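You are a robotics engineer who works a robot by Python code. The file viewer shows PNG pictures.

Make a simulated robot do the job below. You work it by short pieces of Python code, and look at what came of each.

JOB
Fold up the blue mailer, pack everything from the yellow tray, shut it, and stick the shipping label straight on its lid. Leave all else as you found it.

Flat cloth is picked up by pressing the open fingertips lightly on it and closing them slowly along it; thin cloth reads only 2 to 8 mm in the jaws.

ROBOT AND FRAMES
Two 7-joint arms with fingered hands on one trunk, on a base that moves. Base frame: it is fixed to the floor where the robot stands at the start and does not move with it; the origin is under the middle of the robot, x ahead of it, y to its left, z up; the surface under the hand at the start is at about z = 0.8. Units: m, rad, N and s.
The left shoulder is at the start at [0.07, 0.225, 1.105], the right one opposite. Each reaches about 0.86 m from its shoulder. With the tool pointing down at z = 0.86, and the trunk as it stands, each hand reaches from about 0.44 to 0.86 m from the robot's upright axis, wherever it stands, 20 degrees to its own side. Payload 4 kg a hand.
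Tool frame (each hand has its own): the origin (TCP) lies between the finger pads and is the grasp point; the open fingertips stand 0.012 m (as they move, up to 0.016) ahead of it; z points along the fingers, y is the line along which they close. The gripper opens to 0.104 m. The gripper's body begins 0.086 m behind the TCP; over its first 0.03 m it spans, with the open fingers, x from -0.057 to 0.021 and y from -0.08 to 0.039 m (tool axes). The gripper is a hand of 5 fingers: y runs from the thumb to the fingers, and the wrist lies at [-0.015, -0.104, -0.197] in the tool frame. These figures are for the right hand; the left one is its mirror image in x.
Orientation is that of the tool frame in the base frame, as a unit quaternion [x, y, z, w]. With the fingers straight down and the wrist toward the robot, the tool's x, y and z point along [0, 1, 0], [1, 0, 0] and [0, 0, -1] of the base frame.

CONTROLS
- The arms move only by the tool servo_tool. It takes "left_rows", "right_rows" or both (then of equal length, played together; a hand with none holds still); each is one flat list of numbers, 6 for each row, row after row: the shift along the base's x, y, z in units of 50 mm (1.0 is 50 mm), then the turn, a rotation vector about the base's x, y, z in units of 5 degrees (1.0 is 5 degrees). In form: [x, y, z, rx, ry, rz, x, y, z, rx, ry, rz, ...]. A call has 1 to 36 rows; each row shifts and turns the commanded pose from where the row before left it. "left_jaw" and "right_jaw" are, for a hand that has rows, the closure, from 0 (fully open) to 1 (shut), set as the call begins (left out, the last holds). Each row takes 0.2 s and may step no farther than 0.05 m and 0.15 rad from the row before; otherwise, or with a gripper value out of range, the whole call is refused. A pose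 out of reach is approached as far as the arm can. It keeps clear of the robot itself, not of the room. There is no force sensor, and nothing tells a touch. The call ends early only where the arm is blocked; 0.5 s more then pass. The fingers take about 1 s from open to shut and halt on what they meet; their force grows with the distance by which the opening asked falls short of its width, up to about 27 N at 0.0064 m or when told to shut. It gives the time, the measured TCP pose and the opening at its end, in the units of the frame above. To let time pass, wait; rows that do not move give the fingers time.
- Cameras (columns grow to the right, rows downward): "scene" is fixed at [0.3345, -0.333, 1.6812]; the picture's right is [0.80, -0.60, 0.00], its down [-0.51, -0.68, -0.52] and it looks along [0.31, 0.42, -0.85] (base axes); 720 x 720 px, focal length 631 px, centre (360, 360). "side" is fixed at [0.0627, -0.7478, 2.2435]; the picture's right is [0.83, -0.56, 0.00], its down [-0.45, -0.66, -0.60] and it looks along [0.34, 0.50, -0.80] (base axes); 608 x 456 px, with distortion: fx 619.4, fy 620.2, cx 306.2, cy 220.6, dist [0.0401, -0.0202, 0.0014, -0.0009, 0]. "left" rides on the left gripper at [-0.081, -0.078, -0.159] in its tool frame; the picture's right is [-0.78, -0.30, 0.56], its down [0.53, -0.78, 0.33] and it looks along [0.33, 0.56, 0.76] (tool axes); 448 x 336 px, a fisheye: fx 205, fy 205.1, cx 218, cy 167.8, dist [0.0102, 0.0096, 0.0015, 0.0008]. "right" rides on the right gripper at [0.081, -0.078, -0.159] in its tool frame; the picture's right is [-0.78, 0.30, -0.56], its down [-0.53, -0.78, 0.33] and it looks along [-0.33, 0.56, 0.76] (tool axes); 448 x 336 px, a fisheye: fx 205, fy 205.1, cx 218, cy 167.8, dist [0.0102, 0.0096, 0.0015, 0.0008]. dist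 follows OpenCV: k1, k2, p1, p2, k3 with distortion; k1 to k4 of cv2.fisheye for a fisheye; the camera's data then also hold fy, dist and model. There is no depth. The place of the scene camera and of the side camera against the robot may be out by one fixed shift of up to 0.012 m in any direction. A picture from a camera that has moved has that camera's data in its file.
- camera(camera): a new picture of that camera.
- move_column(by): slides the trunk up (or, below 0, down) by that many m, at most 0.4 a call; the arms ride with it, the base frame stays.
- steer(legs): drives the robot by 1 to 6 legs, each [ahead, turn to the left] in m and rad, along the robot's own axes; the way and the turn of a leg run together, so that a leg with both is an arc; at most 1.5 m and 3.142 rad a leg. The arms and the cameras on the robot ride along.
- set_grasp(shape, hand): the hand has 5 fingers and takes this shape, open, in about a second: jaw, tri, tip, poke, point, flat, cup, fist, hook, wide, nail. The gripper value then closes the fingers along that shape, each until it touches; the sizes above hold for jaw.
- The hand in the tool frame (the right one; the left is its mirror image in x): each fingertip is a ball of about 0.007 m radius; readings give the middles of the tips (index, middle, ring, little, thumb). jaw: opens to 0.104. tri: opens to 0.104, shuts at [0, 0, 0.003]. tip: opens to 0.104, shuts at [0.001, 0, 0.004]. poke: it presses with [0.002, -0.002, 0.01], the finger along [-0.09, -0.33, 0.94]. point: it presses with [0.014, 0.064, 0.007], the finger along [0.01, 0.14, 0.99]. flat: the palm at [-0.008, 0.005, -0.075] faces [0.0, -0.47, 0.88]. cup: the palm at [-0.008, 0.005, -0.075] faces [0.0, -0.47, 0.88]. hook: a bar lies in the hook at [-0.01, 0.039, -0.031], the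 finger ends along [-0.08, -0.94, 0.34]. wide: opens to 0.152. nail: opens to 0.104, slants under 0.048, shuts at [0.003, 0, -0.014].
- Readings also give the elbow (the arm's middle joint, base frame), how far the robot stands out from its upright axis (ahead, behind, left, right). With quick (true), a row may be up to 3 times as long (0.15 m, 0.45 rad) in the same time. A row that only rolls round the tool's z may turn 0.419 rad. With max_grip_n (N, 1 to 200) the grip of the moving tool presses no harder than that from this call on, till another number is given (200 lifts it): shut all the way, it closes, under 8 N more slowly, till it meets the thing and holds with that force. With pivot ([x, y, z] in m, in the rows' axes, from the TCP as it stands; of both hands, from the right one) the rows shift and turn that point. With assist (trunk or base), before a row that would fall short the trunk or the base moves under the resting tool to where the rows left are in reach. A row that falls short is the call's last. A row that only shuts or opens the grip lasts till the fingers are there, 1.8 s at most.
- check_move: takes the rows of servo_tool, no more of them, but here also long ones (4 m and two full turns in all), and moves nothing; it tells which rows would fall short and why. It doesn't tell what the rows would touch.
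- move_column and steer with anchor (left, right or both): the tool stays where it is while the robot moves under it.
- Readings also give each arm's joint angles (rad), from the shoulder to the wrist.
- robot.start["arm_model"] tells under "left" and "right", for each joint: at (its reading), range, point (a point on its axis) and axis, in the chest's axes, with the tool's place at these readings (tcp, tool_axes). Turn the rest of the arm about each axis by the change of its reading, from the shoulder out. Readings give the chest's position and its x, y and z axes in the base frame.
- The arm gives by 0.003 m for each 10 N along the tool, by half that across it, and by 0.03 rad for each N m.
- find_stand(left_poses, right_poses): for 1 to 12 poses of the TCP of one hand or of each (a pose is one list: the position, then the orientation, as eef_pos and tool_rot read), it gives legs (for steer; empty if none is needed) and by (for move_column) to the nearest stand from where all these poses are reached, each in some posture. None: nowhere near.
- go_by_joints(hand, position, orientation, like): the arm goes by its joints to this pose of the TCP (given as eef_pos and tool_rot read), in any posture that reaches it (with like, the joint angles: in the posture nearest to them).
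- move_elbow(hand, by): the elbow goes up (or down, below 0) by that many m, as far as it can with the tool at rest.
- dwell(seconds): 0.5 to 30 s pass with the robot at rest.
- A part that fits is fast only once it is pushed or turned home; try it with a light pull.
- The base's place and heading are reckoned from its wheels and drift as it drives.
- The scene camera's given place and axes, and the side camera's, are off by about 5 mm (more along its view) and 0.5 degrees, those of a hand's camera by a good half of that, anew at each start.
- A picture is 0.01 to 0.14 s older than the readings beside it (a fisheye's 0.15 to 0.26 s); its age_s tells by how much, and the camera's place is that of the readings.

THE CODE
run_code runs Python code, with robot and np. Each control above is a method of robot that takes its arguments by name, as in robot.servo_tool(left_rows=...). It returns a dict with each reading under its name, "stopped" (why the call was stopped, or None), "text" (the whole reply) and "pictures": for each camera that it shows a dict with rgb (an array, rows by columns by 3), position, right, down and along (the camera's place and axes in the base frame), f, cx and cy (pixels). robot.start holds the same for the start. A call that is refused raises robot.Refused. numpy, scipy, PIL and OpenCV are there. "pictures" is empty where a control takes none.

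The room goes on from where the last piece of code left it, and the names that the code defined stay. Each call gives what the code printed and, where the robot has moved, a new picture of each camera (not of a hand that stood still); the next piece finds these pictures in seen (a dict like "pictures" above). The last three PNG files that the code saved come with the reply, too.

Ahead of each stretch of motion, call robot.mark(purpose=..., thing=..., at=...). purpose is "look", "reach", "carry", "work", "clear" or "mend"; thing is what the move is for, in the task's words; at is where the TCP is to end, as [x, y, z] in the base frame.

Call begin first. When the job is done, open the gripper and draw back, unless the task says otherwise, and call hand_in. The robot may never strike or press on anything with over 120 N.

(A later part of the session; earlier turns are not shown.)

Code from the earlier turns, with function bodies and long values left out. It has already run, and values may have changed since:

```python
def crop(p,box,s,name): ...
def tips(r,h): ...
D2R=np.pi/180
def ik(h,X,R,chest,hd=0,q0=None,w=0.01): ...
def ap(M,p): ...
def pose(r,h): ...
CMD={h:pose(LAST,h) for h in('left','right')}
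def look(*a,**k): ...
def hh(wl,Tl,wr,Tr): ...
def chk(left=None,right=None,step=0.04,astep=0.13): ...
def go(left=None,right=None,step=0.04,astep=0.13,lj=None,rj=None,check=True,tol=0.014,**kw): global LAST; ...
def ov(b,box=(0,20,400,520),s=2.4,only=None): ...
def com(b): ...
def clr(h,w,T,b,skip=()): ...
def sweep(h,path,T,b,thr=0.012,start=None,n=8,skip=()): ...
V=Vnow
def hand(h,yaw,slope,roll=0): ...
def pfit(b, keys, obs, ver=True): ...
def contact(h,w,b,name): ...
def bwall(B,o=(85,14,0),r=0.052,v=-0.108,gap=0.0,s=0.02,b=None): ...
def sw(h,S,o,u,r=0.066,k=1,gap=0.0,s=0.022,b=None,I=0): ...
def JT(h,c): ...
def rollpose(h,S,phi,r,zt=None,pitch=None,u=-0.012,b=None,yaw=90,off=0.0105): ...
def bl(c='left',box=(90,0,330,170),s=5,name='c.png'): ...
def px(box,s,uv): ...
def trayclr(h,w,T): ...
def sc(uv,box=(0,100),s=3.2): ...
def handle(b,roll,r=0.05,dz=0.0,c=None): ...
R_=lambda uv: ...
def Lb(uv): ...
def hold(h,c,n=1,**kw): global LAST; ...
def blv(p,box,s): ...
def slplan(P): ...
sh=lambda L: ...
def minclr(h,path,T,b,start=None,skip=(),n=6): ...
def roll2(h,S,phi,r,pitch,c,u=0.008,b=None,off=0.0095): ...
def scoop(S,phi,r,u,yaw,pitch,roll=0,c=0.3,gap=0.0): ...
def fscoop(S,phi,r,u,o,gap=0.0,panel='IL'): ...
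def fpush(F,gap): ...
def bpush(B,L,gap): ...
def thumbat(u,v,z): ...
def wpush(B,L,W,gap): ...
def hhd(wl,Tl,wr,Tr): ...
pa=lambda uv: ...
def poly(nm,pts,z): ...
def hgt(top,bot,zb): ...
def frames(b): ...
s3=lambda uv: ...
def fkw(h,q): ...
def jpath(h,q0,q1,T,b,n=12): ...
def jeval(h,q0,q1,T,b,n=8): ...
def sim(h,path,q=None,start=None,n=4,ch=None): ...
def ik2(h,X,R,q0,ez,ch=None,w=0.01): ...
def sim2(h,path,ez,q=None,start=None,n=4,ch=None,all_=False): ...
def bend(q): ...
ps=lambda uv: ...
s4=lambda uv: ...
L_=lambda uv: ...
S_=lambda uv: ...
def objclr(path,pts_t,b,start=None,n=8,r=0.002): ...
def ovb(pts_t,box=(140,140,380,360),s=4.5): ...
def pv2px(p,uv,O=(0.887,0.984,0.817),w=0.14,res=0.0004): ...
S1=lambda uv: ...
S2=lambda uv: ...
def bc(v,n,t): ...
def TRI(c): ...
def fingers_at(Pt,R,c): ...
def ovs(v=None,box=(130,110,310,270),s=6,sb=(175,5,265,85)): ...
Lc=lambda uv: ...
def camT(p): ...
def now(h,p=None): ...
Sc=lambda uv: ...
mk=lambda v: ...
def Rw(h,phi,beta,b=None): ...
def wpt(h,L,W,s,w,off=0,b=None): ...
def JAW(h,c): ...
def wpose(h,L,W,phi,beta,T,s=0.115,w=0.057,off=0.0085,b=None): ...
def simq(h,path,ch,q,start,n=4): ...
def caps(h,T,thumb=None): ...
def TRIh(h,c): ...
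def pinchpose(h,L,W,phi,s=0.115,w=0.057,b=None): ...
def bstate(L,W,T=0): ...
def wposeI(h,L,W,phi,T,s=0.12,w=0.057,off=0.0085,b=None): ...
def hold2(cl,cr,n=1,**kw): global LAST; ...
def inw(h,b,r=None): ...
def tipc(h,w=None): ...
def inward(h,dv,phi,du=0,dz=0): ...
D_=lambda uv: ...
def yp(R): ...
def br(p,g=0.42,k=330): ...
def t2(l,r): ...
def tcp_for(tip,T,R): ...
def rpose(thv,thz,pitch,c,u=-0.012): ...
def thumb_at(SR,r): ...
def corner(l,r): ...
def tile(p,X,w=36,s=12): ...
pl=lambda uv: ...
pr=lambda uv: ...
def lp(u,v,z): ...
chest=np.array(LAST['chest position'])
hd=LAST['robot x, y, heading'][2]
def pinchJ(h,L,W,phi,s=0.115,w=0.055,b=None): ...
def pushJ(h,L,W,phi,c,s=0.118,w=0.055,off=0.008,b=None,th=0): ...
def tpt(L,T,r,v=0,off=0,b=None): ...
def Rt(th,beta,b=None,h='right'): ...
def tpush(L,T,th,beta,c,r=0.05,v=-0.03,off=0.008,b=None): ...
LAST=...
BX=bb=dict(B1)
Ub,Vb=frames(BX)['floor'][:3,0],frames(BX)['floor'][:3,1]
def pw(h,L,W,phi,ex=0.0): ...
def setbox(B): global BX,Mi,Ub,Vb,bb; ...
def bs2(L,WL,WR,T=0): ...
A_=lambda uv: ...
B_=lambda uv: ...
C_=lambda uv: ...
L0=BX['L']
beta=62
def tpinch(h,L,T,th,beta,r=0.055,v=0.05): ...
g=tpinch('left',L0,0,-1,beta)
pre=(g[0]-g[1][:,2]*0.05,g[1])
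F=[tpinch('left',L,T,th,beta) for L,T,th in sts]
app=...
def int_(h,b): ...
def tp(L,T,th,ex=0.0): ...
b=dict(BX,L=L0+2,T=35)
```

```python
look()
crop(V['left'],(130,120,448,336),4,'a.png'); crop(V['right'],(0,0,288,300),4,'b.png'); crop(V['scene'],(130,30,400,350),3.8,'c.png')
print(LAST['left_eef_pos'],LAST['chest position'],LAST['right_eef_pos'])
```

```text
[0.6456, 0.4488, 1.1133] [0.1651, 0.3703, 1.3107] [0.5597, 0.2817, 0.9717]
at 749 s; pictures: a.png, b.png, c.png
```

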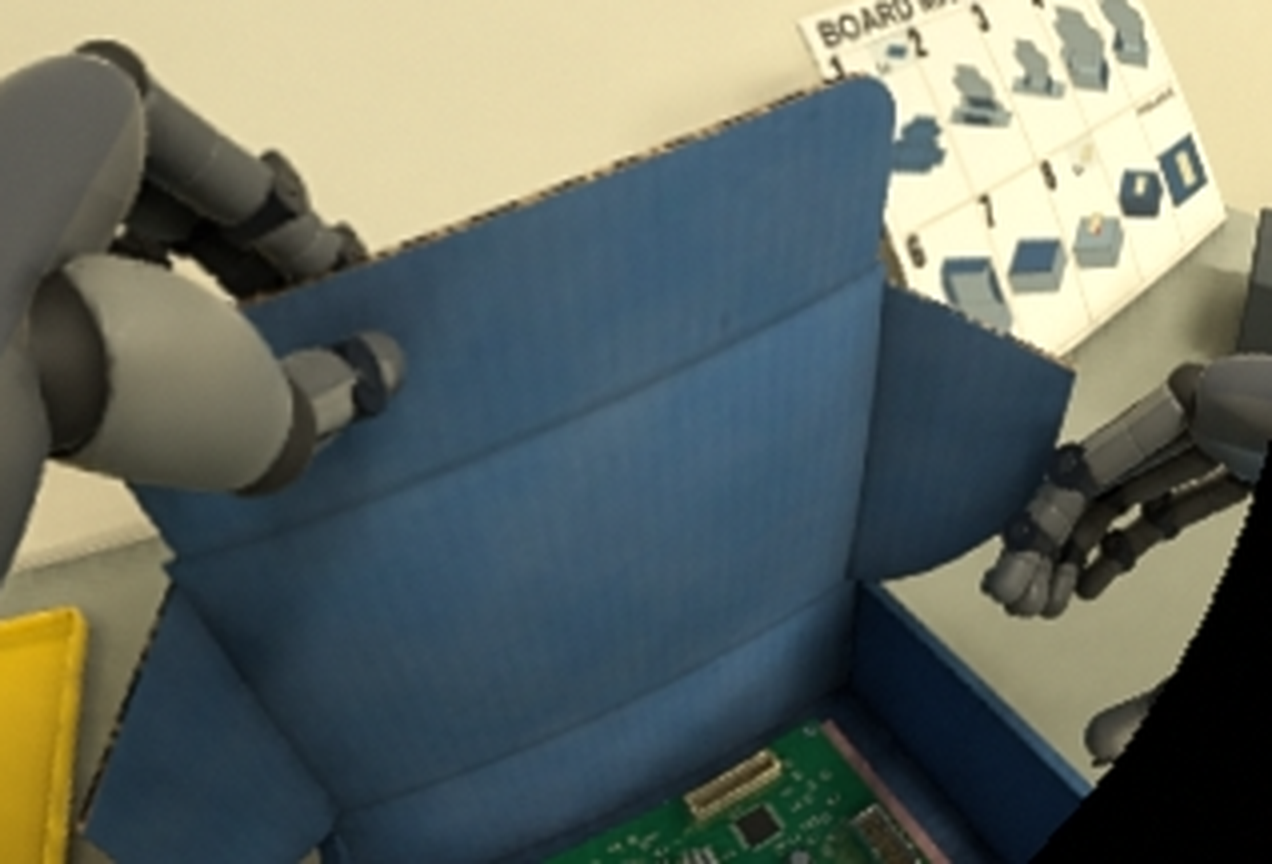

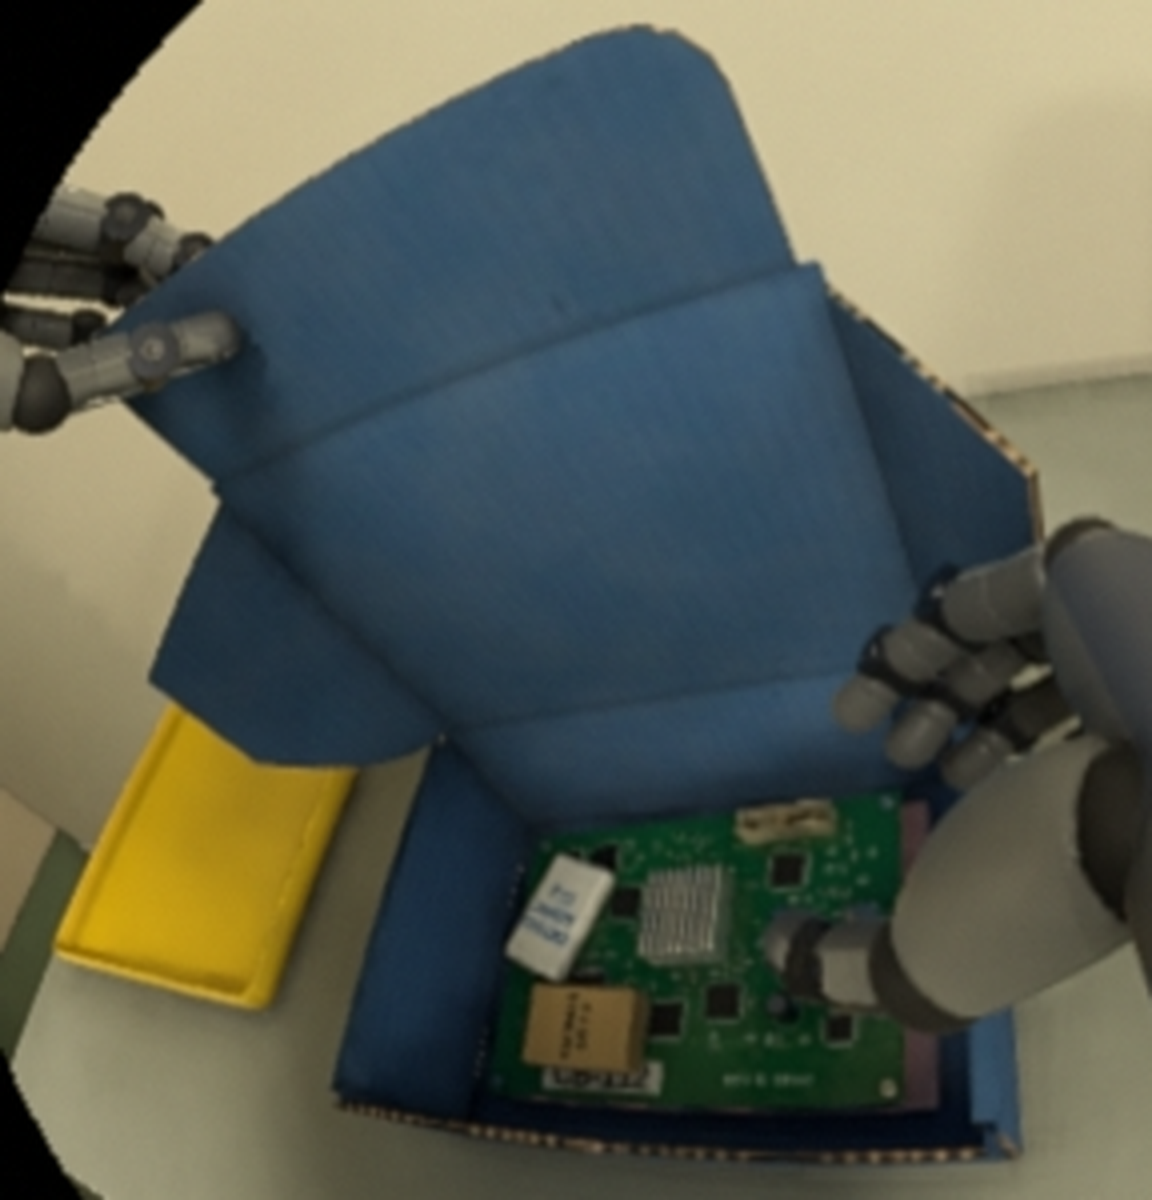

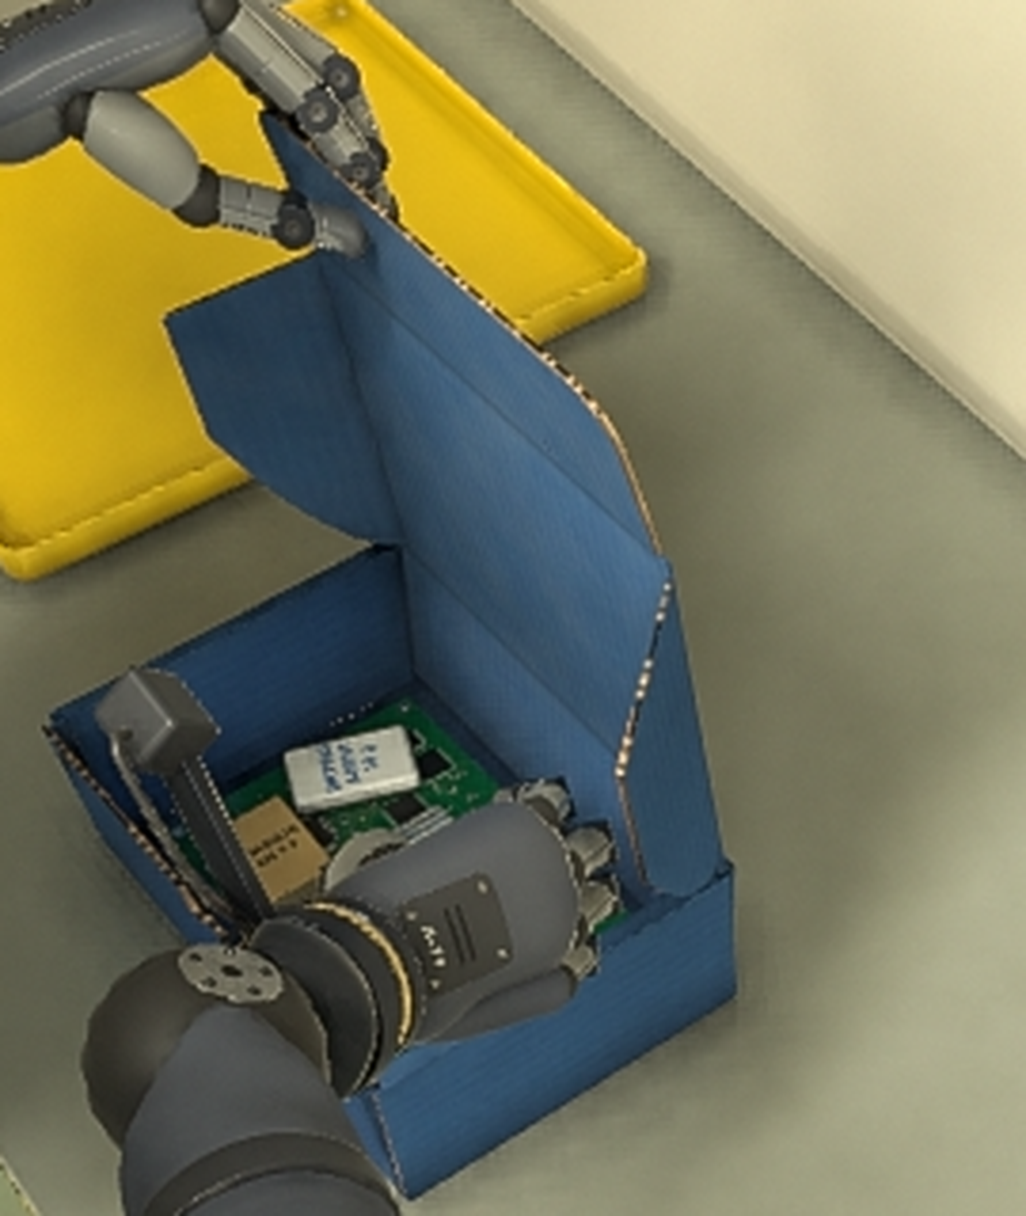

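```python
A_=lambda uv:px((130,120,448,336),4,uv); B_=lambda uv:px((0,0,288,300),4,uv); C_=lambda uv:px((130,30,400,350),3.8,uv)
obs=[('left','L',(0.1764,0.123),A_((163,566))),('left','L',(0.1764,-0.123),A_((884,260))),('left','WR',(0.143,-0.075),A_((1073,370))),('left','B',(0.0833,-0.1315),A_((862,580))),('left','T',(0.073,-0.113),A_((882,82))),
('right','L',(0.1764,-0.123),B_((819,262))),('right','WR',(0.143,-0.075),B_((1031,472))),('right','L',(0.1764,0.123),B_((212,488))),('right','WL',(0.143,0.075),B_((148,680))),('right','B',(0.0833,0.1315),B_((440,736))),('right','F',(-0.082,0.1315),B_((334,1102))),('right','T',(0.073,-0.113),B_((678,33))),
('scene','WL',(0.143,0.075),C_((164,320))),('scene','WL',(0.075,0.075),C_((208,437))),('scene','L',(0.1764,-0.123),C_((669,563))),('scene','WR',(0.143,-0.075),C_((621,774))),('scene','F',(-0.082,0.1315),C_((43,728))),('scene','floor',(0.0896,-0.1345),C_((738,992))),('scene','floor',(-0.0896,-0.1345),C_((410,1200))),('scene','T',(0.073,0.113),C_((262,114))),('scene','T',(0.073,-0.113),C_((603,413)))]
B4=pfit(dict(BX,L=4,T=15),['x','y','yaw','L','WL','WR','T'],obs)
print(int_('left',B4)); ov(B4,(120,0,420,340),3.2)
```

```text
{'x': 0.5825, 'y': 0.3952, 'yaw': 3.0722, 'L': 3.6216, 'WL': 54.7442, 'WR': 55.2832, 'T': 11.0693} [-0.5 -1.8  0.7 -1.9  3.4 -2.3  0.8 -1.6  3.5 -4.6 -1.7 -0.8 -1.2 -0.9 -0.4 -0.  -1.   0.6  0.8  0.1  1.4 -1.2 -2.3 -2.7 -1.5 -1.4 -1.2  0.9  0.9 -0.8 -0.7
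 -0.8  1.8 -1.   0.6  0.6  1.6 -0.3 -2.2 -3.3 -0.9 -0.8]
[[ 0.0571  0.0431 -0.0077]
 [ 0.0491  0.0588 -0.0069]
 [ 0.0442  0.0742 -0.0084]
 [ 0.0463  0.0931 -0.0081]
 [ 0.0517  0.0486  0.0031]]
at 749 s; pictures: a.png, b.png
```

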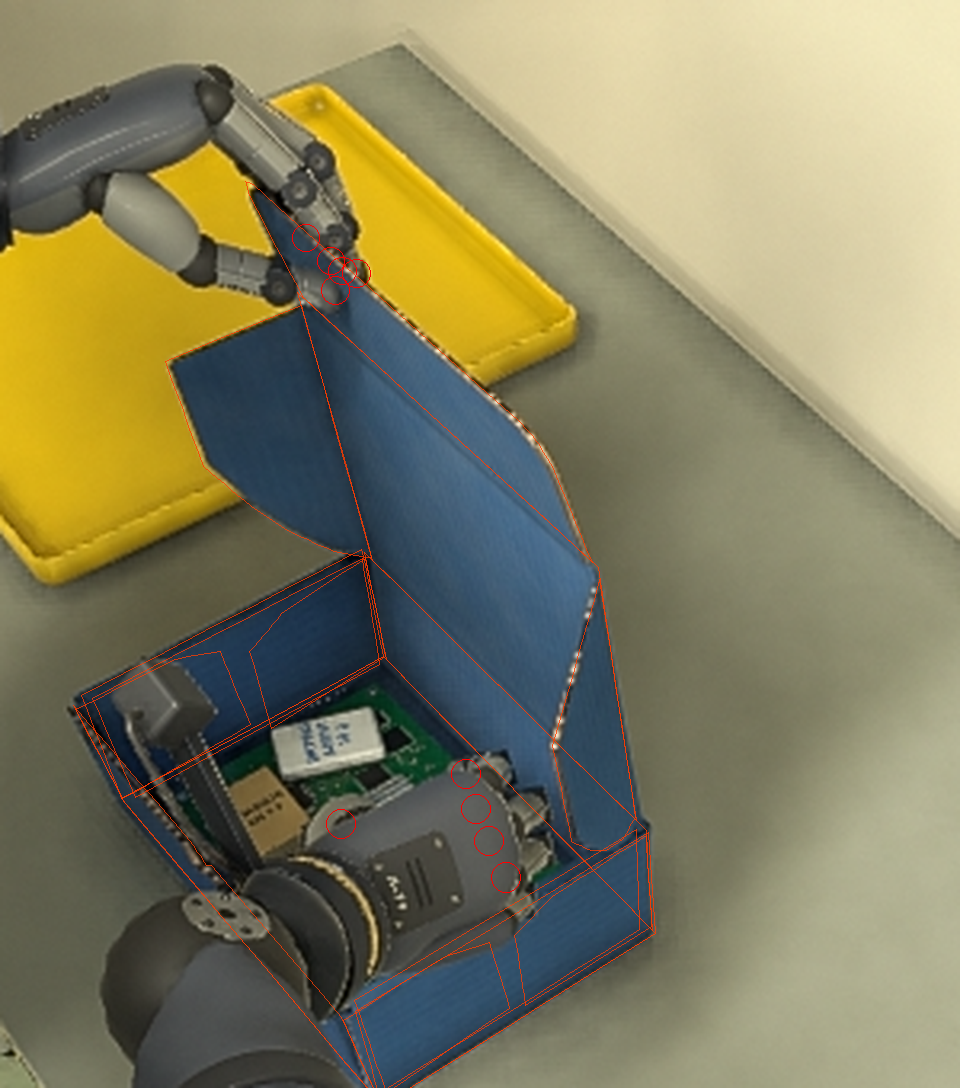

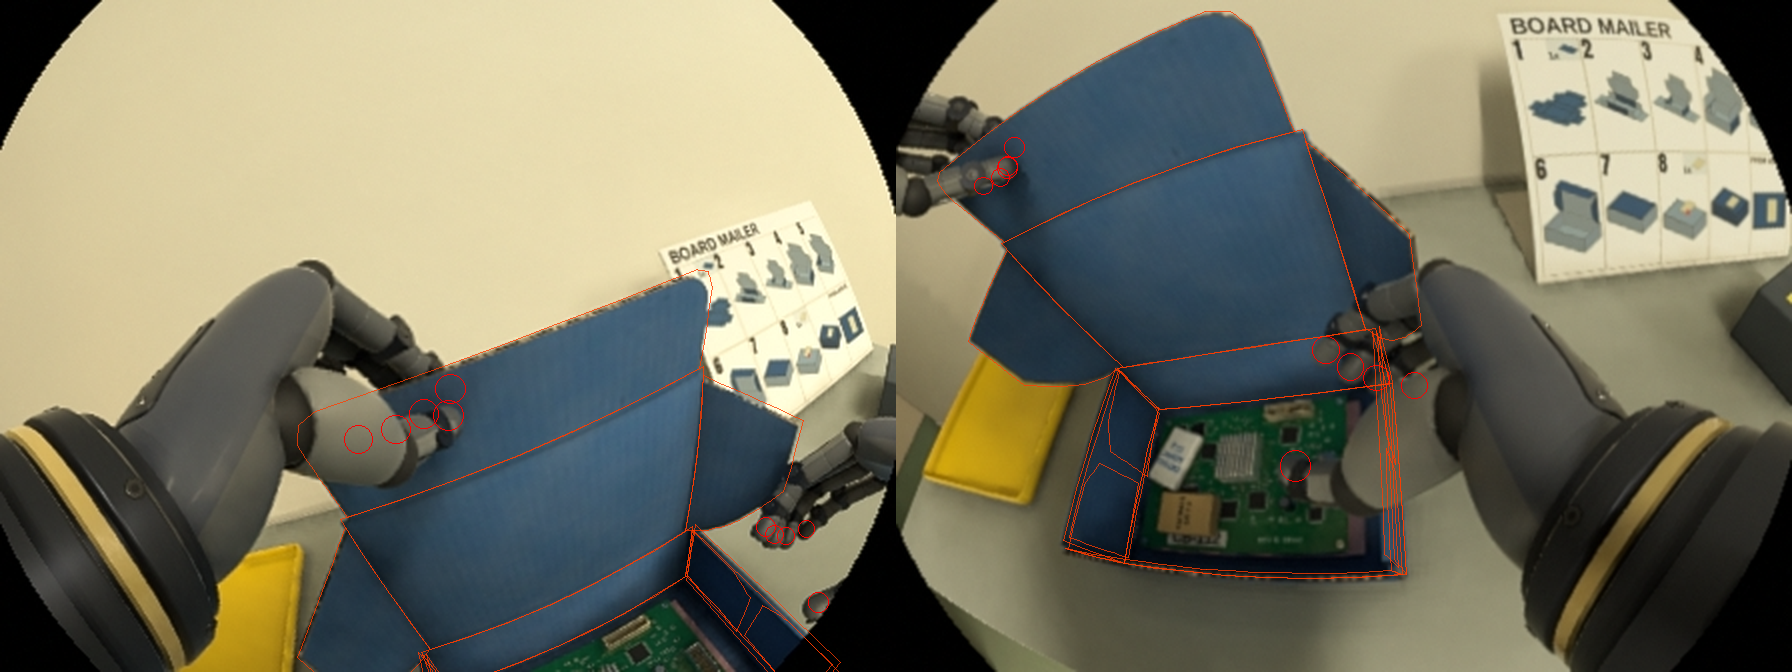

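```python
setbox(B4)
def tp(L,T,th,ex=0.0):
    w=tpinch('left',L,T,th,beta,r=0.054,v=0.051); return (w[0]-[0,0,ex],w[1])
Pth=[tp(0.5,45,44),tp(2,58,51),tp(3,72,58)]
print(CMD['left'][0],[np.round(w[0],4) for w in Pth])
go(left=[w+(0.006,) for w in Pth],astep=0.08)
b=dict(BX,L=4,T=68); print(int_('left',b))
look(b); look(b); ov(b,(120,0,420,340),3.2)
```

```text
[0.6462 0.4519 1.107 ] [array([0.6287, 0.4504, 1.101 ]), array([0.6155, 0.4496, 1.0898]), array([0.6068, 0.4492, 1.0764])]
10 rows: every row is in reach
left t 751.3 pos [0.6045 0.4472 1.0827] err mm [-2.3 -2.   6.3] deg [ 0.1 -0.6 -0.1] gap 0.0 q [0.86, 0.944, -1.85, 2.358, -1.136, -1.353, 2.101] el [0.4145, 0.8419, 1.169]
[[ 0.0578  0.0439 -0.0082]
 [ 0.05    0.0594 -0.0088]
 [ 0.0426  0.0753 -0.0074]
 [ 0.0471  0.0951 -0.0072]
 [ 0.0575  0.0491  0.0039]]
at 751 s; pictures: scene, left, side, c.png, a.png, b.png
```

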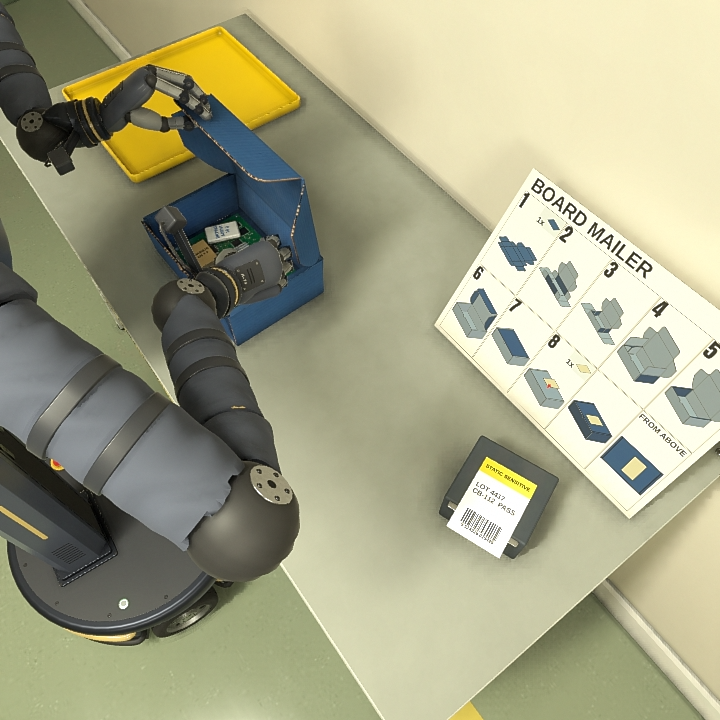

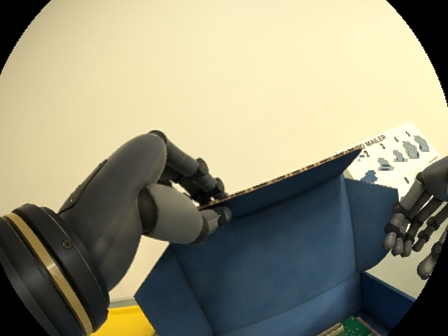

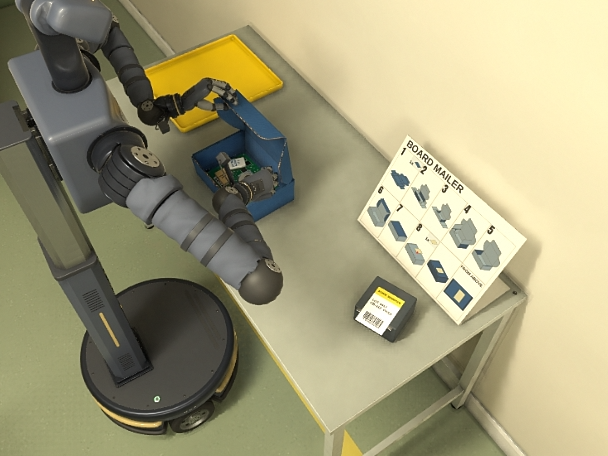

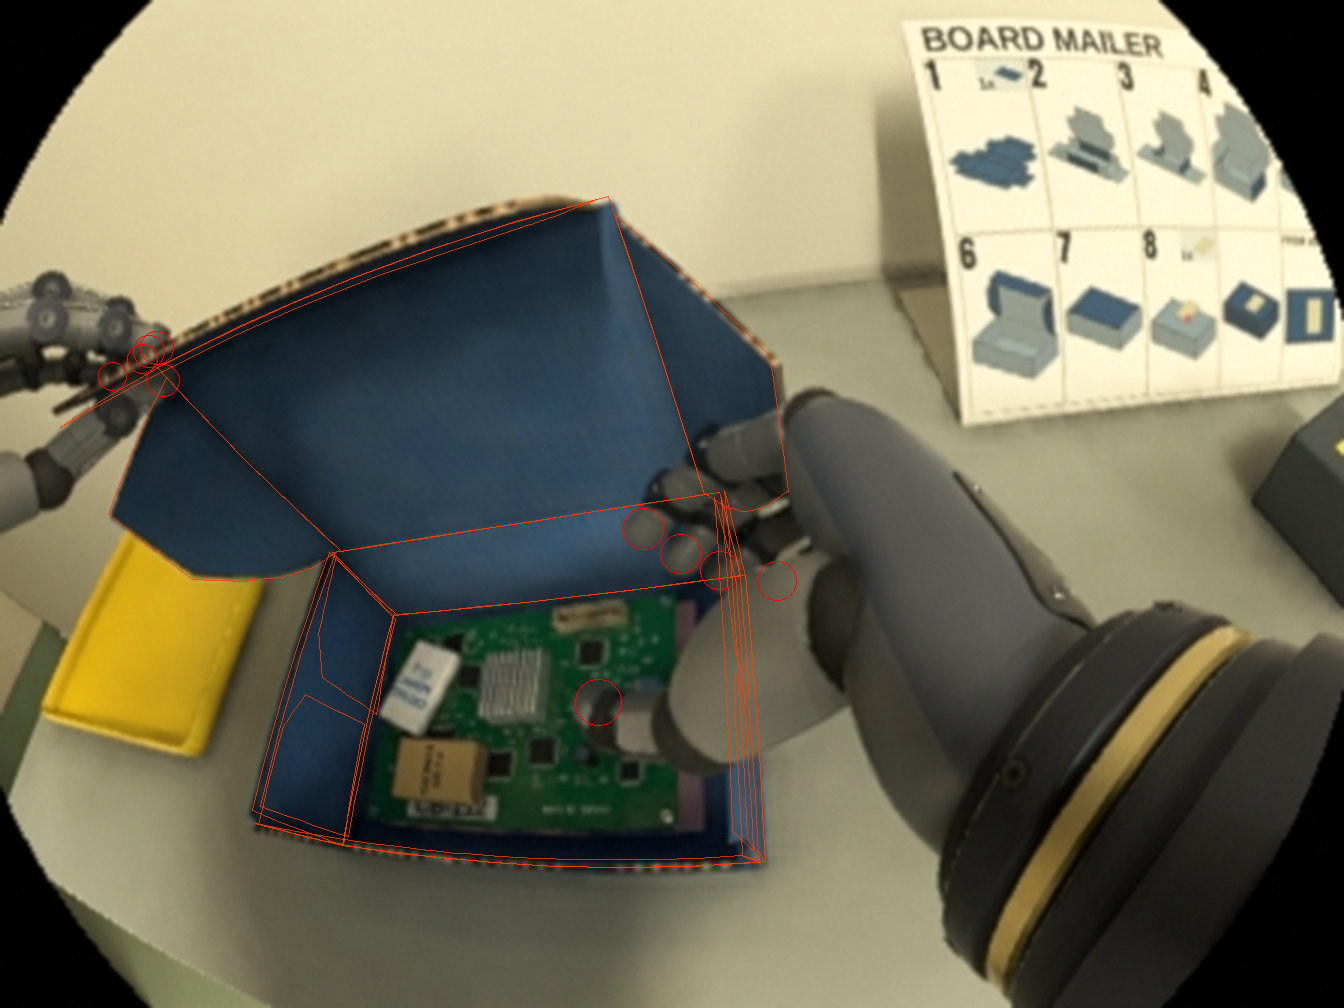

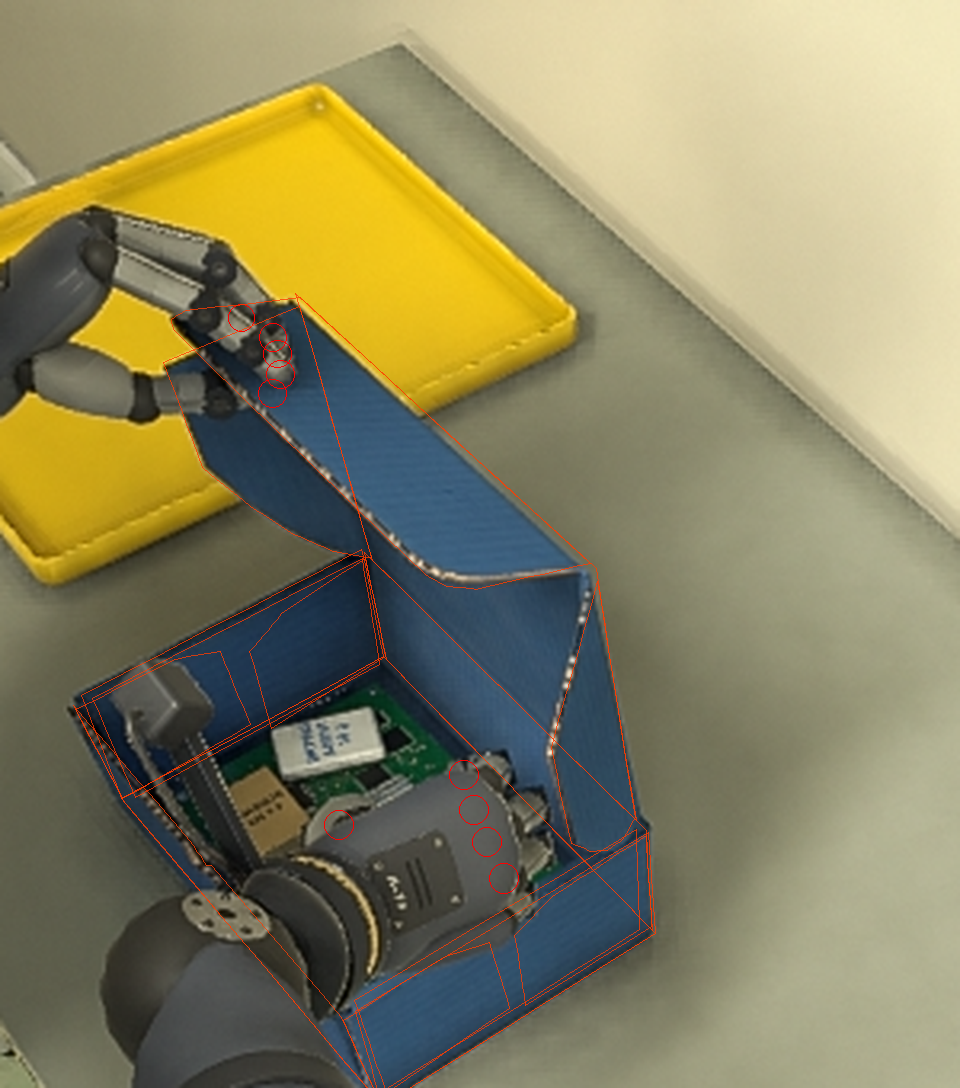

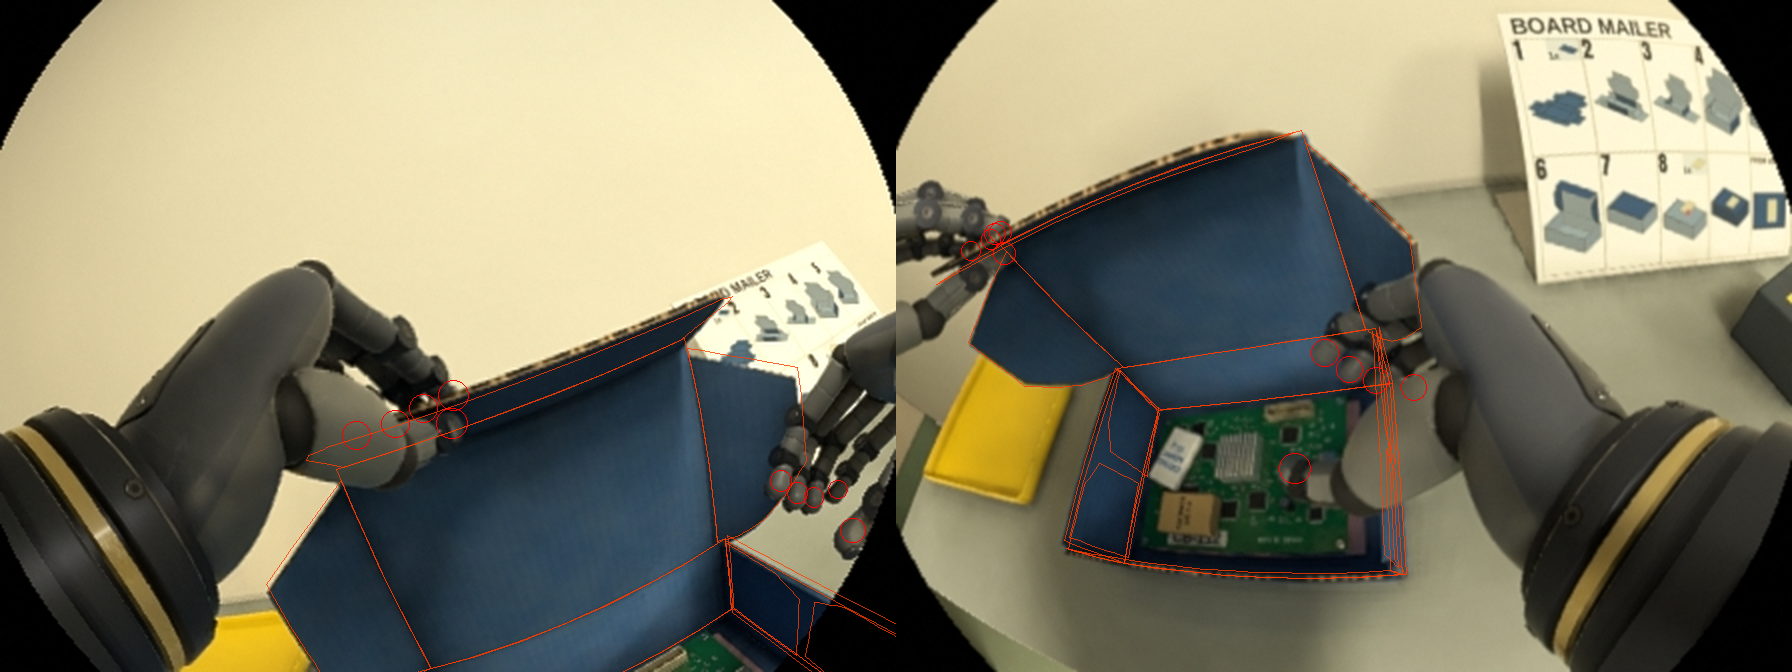

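```python
wr=pose(LAST,'right')
for T in(80,95,110,120,130):
    c=clr('right',wr,LAST['right_fingertips'],dict(BX,L=4.5,T=T)); print(T,{k:(round(v[0]*1e3),v[1]) for k,v in c.items() if v[0]<0.04})
Pth=[tp(3,90,66),tp(3.3,108,75),tp(3.6,126,83)]
sweep('left',Pth,JAW('left',0.97),[dict(BX,L=4.5,T=T) for T in(65,83,101,120)],0.04)
for w,(q,e,el) in zip(Pth,simq('left',Pth,chest,LAST['left_joint angles'],CMD['left'],n=6)): print(np.round(w[0],3),np.round(q,2),round(e*1e3,1),hh(w,JAW('left',.9),wr,JAW('right',.55)))
```

```text
80 {'WR': (2, 'f1')}
95 {'WR': (2, 'f1')}
110 {'T': (34, 'f0'), 'WR': (2, 'f1')}
120 {'T': (28, 'f0'), 'WR': (2, 'f1')}
130 {'T': (27, 'f0'), 'WR': (2, 'f1')}
l 0 [0.605 0.449 1.059] L:f2 29i@0.8 | T:f2 -7o@1.0
l 1 [0.607 0.449 1.042] L:f2 28i@1.0 | T:f2 -8i@0.2 | WL:f3 37i@1.0
l 2 [0.615 0.45  1.027] L:f2 22i@1.0 | T:f3 -8i@0.4 | WL:f3 34i@1.0
[0.605 0.449 1.059] [ 0.8   0.89 -1.89  2.21 -1.34 -1.4   2.18] 0.0 tht-f0 168
[0.607 0.449 1.042] [ 0.76  0.83 -1.91  2.04 -1.53 -1.48  2.25] 0.0 tht-f0 162
[0.615 0.45  1.027] [ 0.74  0.77 -1.92  1.87 -1.65 -1.55  2.31] 0.0 tht-f0 160
at 751 s; pictures: none, as the robot has not moved
```

```python
def lpt(L,s,v,off,b=None): return ap(frames(dict(b or BX,L=L))['L'],(s,v,-off))
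def gripR(h,y,zd):
    y=y/np.linalg.norm(y); z=zd-y*(zd@y); z/=np.linalg.norm(z); return np.c_[np.cross(y,z),y,z]
def ridge(h,L,W,T,c,yawd,r=0.014,vi=0.098,st=0.13,wt=0.045,offi=0.008,offt=0.008):
    sg=1 if h=='left' else -1
    Pi=tpt(L,T,r,sg*vi,offi); Pt=wpt(h,L,W,st,wt,offt); J=JAW(h,c); d=J[0]-J[4]
    zd=-sg*Vb*np.cos(yawd*D2R)+Ub*np.sin(yawd*D2R)
    R1=gripR(h,Pi-Pt,zd); R2=gripR(h,d,np.array([0,0,1.])); R=R1@R2.T
    return (Pt-R@J[4],R),np.linalg.norm(Pi-Pt),np.linalg.norm(d)
for h in('left','right'):
  for yawd in(25,40):
    print(h,yawd)
    q=np.array([0.6,1.0,-1.7,2.0,-1.5,-0.9,2.6])
    for L,st_,wt in[(0,0.125,0.05),(20,0.127,0.047),(40,0.13,0.043),(55,0.133,0.04)]:
        w,d1,d2=ridge(h,L,100,75,0.45,yawd,st=st_,wt=wt); b=dict(BX,L=L,WL=100,WR=100,T=75)
        q,e,_,el=ik(h,w[0],w[1],chest,hd,q); c=clr(h,w,JAW(h,0.45),b)
        print(L,np.round(w[0],3),yp(w[1]),'d %.3f %.3f'%(d1,d2),np.round(q,2),round(e*1e3,1),np.round(el,2),'wr',np.round(w[0]+w[1]@[0,-.104,-.197],2),{k:(round(v[0]*1e3),v[1]) for k,v in c.items() if v[0]<0.025})
```

```text
left 25
0 [0.637 0.513 1.039] [-59.  60. -26.] d 0.078 0.072 [ 1.13  1.23 -1.97  2.11 -1.57 -0.69  2.98] 22.3 [0.37 0.89 1.25] wr [0.53 0.71 1.05] {'L': (-7, 'f1'), 'T': (-7, 'f1'), 'WL': (0, 'tht')}
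20 [0.587 0.51  1.023] [-60.  69.  -6.] d 0.075 0.072 [ 1.38  1.02 -2.55  1.9  -1.91 -1.28  2.98] 5.2 [0.43 0.86 1.26] wr [0.47 0.7  1.  ] {'L': (-5, 'f1'), 'T': (-5, 'f1'), 'WL': (0, 'tht')}
40 [0.545 0.507 0.992] [-61.  76.  14.] d 0.071 0.072 [ 1.2   0.94 -2.52  1.74 -2.12 -1.49  2.72] 0.0 [0.44 0.84 1.22] wr [0.45 0.7  0.94] {'L': (-1, 'f1'), 'T': (-1, 'f1'), 'WL': (0, 'tht')}
55 [0.52  0.505 0.96 ] [-61.  81.  28.] d 0.067 0.072 [ 1.09  0.87 -2.49  1.6  -2.26 -1.58  2.49] 0.0 [0.45 0.83 1.19] wr [0.45 0.71 0.9 ] {'L': (2, 'f1'), 'T': (2, 'f1'), 'WL': (0, 'tht')}
left 40
0 [0.636 0.513 1.04 ] [-44.  56. -17.] d 0.078 0.072 [ 1.36  1.19 -2.27  2.08 -1.58 -0.85  2.98] 1.2 [0.39 0.89 1.27] wr [0.48 0.67 1.06] {'L': (-5, 'f1'), 'T': (-7, 'f1'), 'WL': (0, 'tht')}
20 [0.586 0.51  1.023] [-45.  69.   0.] d 0.075 0.072 [ 1.14  1.12 -2.29  2.   -1.82 -1.23  2.7 ] 0.0 [0.4  0.88 1.23] wr [0.43 0.67 1.  ] {'L': (-3, 'f1'), 'T': (-3, 'f1'), 'WL': (0, 'tht')}
40 [0.544 0.508 0.991] [-46.  82.  17.] d 0.071 0.072 [ 0.96  0.98 -2.29  1.78 -2.08 -1.51  2.48] 0.0 [0.41 0.85 1.19] wr [0.41 0.67 0.92] {'L': (1, 'f1'), 'T': (1, 'f1'), 'WL': (0, 'tht')}
55 [0.519 0.506 0.96 ] [-47.  89.  30.] d 0.067 0.072 [ 0.88  0.88 -2.28  1.58 -2.24 -1.63  2.34] 0.0 [0.42 0.83 1.16] wr [0.42 0.68 0.87] {'L': (4, 'f1'), 'T': (4, 'f1'), 'WL': (0, 'tht'), 'table': (24, 'cam')}
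right 25
0 [0.649 0.284 1.039] [66. 60. 26.] d 0.078 0.072 [ 0.86  1.   -1.5   2.02 -1.57 -0.32  2.98] 21.4 [ 0.36 -0.13  1.18] wr [0.56 0.08 1.05] {'L': (-7, 'f1'), 'T': (-7, 'f1'), 'WR': (0, 'tht')}
20 [0.599 0.281 1.023] [66. 69.  6.] d 0.075 0.072 [ 1.43  0.74 -2.55  1.84 -1.81 -1.26  2.98] 8.1 [ 0.46 -0.08  1.26] wr [0.51 0.08 1.  ] {'L': (-5, 'f1'), 'T': (-5, 'f1'), 'WR': (0, 'tht')}
40 [0.557 0.28  0.992] [ 67.  76. -14.] d 0.071 0.072 [ 1.28  0.68 -2.55  1.65 -2.06 -1.47  2.8 ] 0.0 [ 0.46 -0.07  1.22] wr [0.48 0.08 0.94] {'L': (-1, 'f1'), 'T': (-1, 'f1'), 'WR': (0, 'tht')}
55 [0.532 0.279 0.96 ] [ 67.  81. -28.] d 0.067 0.072 [ 1.17  0.63 -2.53  1.51 -2.21 -1.55  2.59] 0.0 [ 0.46 -0.05  1.19] wr [0.48 0.07 0.9 ] {'L': (2, 'f1'), 'T': (2, 'f1'), 'WR': (0, 'tht')}
right 40
0 [0.648 0.284 1.04 ] [50. 56. 17.] d 0.078 0.072 [ 1.22  0.97 -2.    1.98 -1.57 -0.66  2.98] 2.1 [ 0.4  -0.13  1.23] wr [0.51 0.11 1.06] {'L': (-5, 'f1'), 'T': (-7, 'f1'), 'WR': (0, 'tht')}
20 [0.598 0.281 1.023] [51. 69. -0.] d 0.075 0.072 [ 1.05  0.95 -2.05  1.91 -1.89 -1.01  2.8 ] 0.0 [ 0.39 -0.12  1.2 ] wr [0.46 0.11 1.  ] {'L': (-3, 'f1'), 'T': (-3, 'f1'), 'WR': (0, 'tht')}
40 [0.556 0.279 0.991] [ 52.  82. -17.] d 0.071 0.072 [ 0.91  0.85 -2.08  1.7  -2.17 -1.31  2.64] 0.0 [ 0.39 -0.1   1.16] wr [0.44 0.1  0.92] {'L': (1, 'f1'), 'T': (1, 'f1'), 'WR': (0, 'tht')}
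55 [0.532 0.279 0.96 ] [ 53.  89. -30.] d 0.067 0.072 [ 0.85  0.76 -2.1   1.5  -2.36 -1.47  2.53] 0.0 [ 0.4  -0.08  1.14] wr [0.45 0.09 0.87] {'L': (4, 'f1'), 'T': (4, 'f1'), 'WR': (0, 'tht'), 'table': (24, 'cam')}
at 751 s; pictures: none, as the robot has not moved
```

```python
XR,RR0=CMD['right']
rp=[(XR+[-0.008,-0.003,0.001],RR0),(XR+[-0.016,-0.012,0.003],RR0),(XR+[-0.022,-0.028,0.006],RR0)]
sweep('right',rp,JAW('right',0.55),[dict(BX,L=4.5,T=T) for T in(65,83,101,120)],0.03)
go(left=[w+(0.007,) for w in Pth],right=rp,astep=0.08)
b=dict(BX,L=4.5,T=120); print(int_('left',b)); print(LAST['left_fingertips'])
look(b); look(b); ov(b,(120,0,420,340),3.2)
```

```text
r 0 [0.552 0.278 0.973] WR:f1 1i@0.1
r 1 [0.544 0.269 0.975] WR:f1 6i@0.1
r 2 [0.538 0.253 0.978] WR:f1 14i@0.1
9 rows: every row is in reach
left t 753.6 pos [0.6118 0.4478 1.0376] err mm [-2.9 -1.8 11. ] deg [-0.  -2.3  0.4] gap 0.0013 q [0.74, 0.766, -1.908, 1.874, -1.682, -1.567, 2.281] el [0.4211, 0.7989, 1.1199]
right t 753.6 pos [0.534  0.2534 0.9774] err mm [-3.8  0.4 -0.2] deg [ 0.2 -0.1 -0.1] gap 0.0456 q [0.75, 1.161, -1.66, 2.372, -0.393, -0.738, 2.534] el [0.3117, -0.1572, 1.1987]
[[ 0.0458  0.0439 -0.0106]
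 [ 0.0354  0.0583 -0.0084]
 [ 0.0306  0.075  -0.0074]
 [ 0.0354  0.0948 -0.0079]
 [ 0.0537  0.0512  0.0013]]
[[-0.0059, 0.0057, 0.004], [0.0112, 0.0106, 0.0057], [0.028, 0.0129, 0.0018], [0.0437, 0.0103, -0.0109], [0.0012, -0.0085, 0.0018]]
at 754 s; pictures: scene, right, left, side, c.png, a.png, b.png
```

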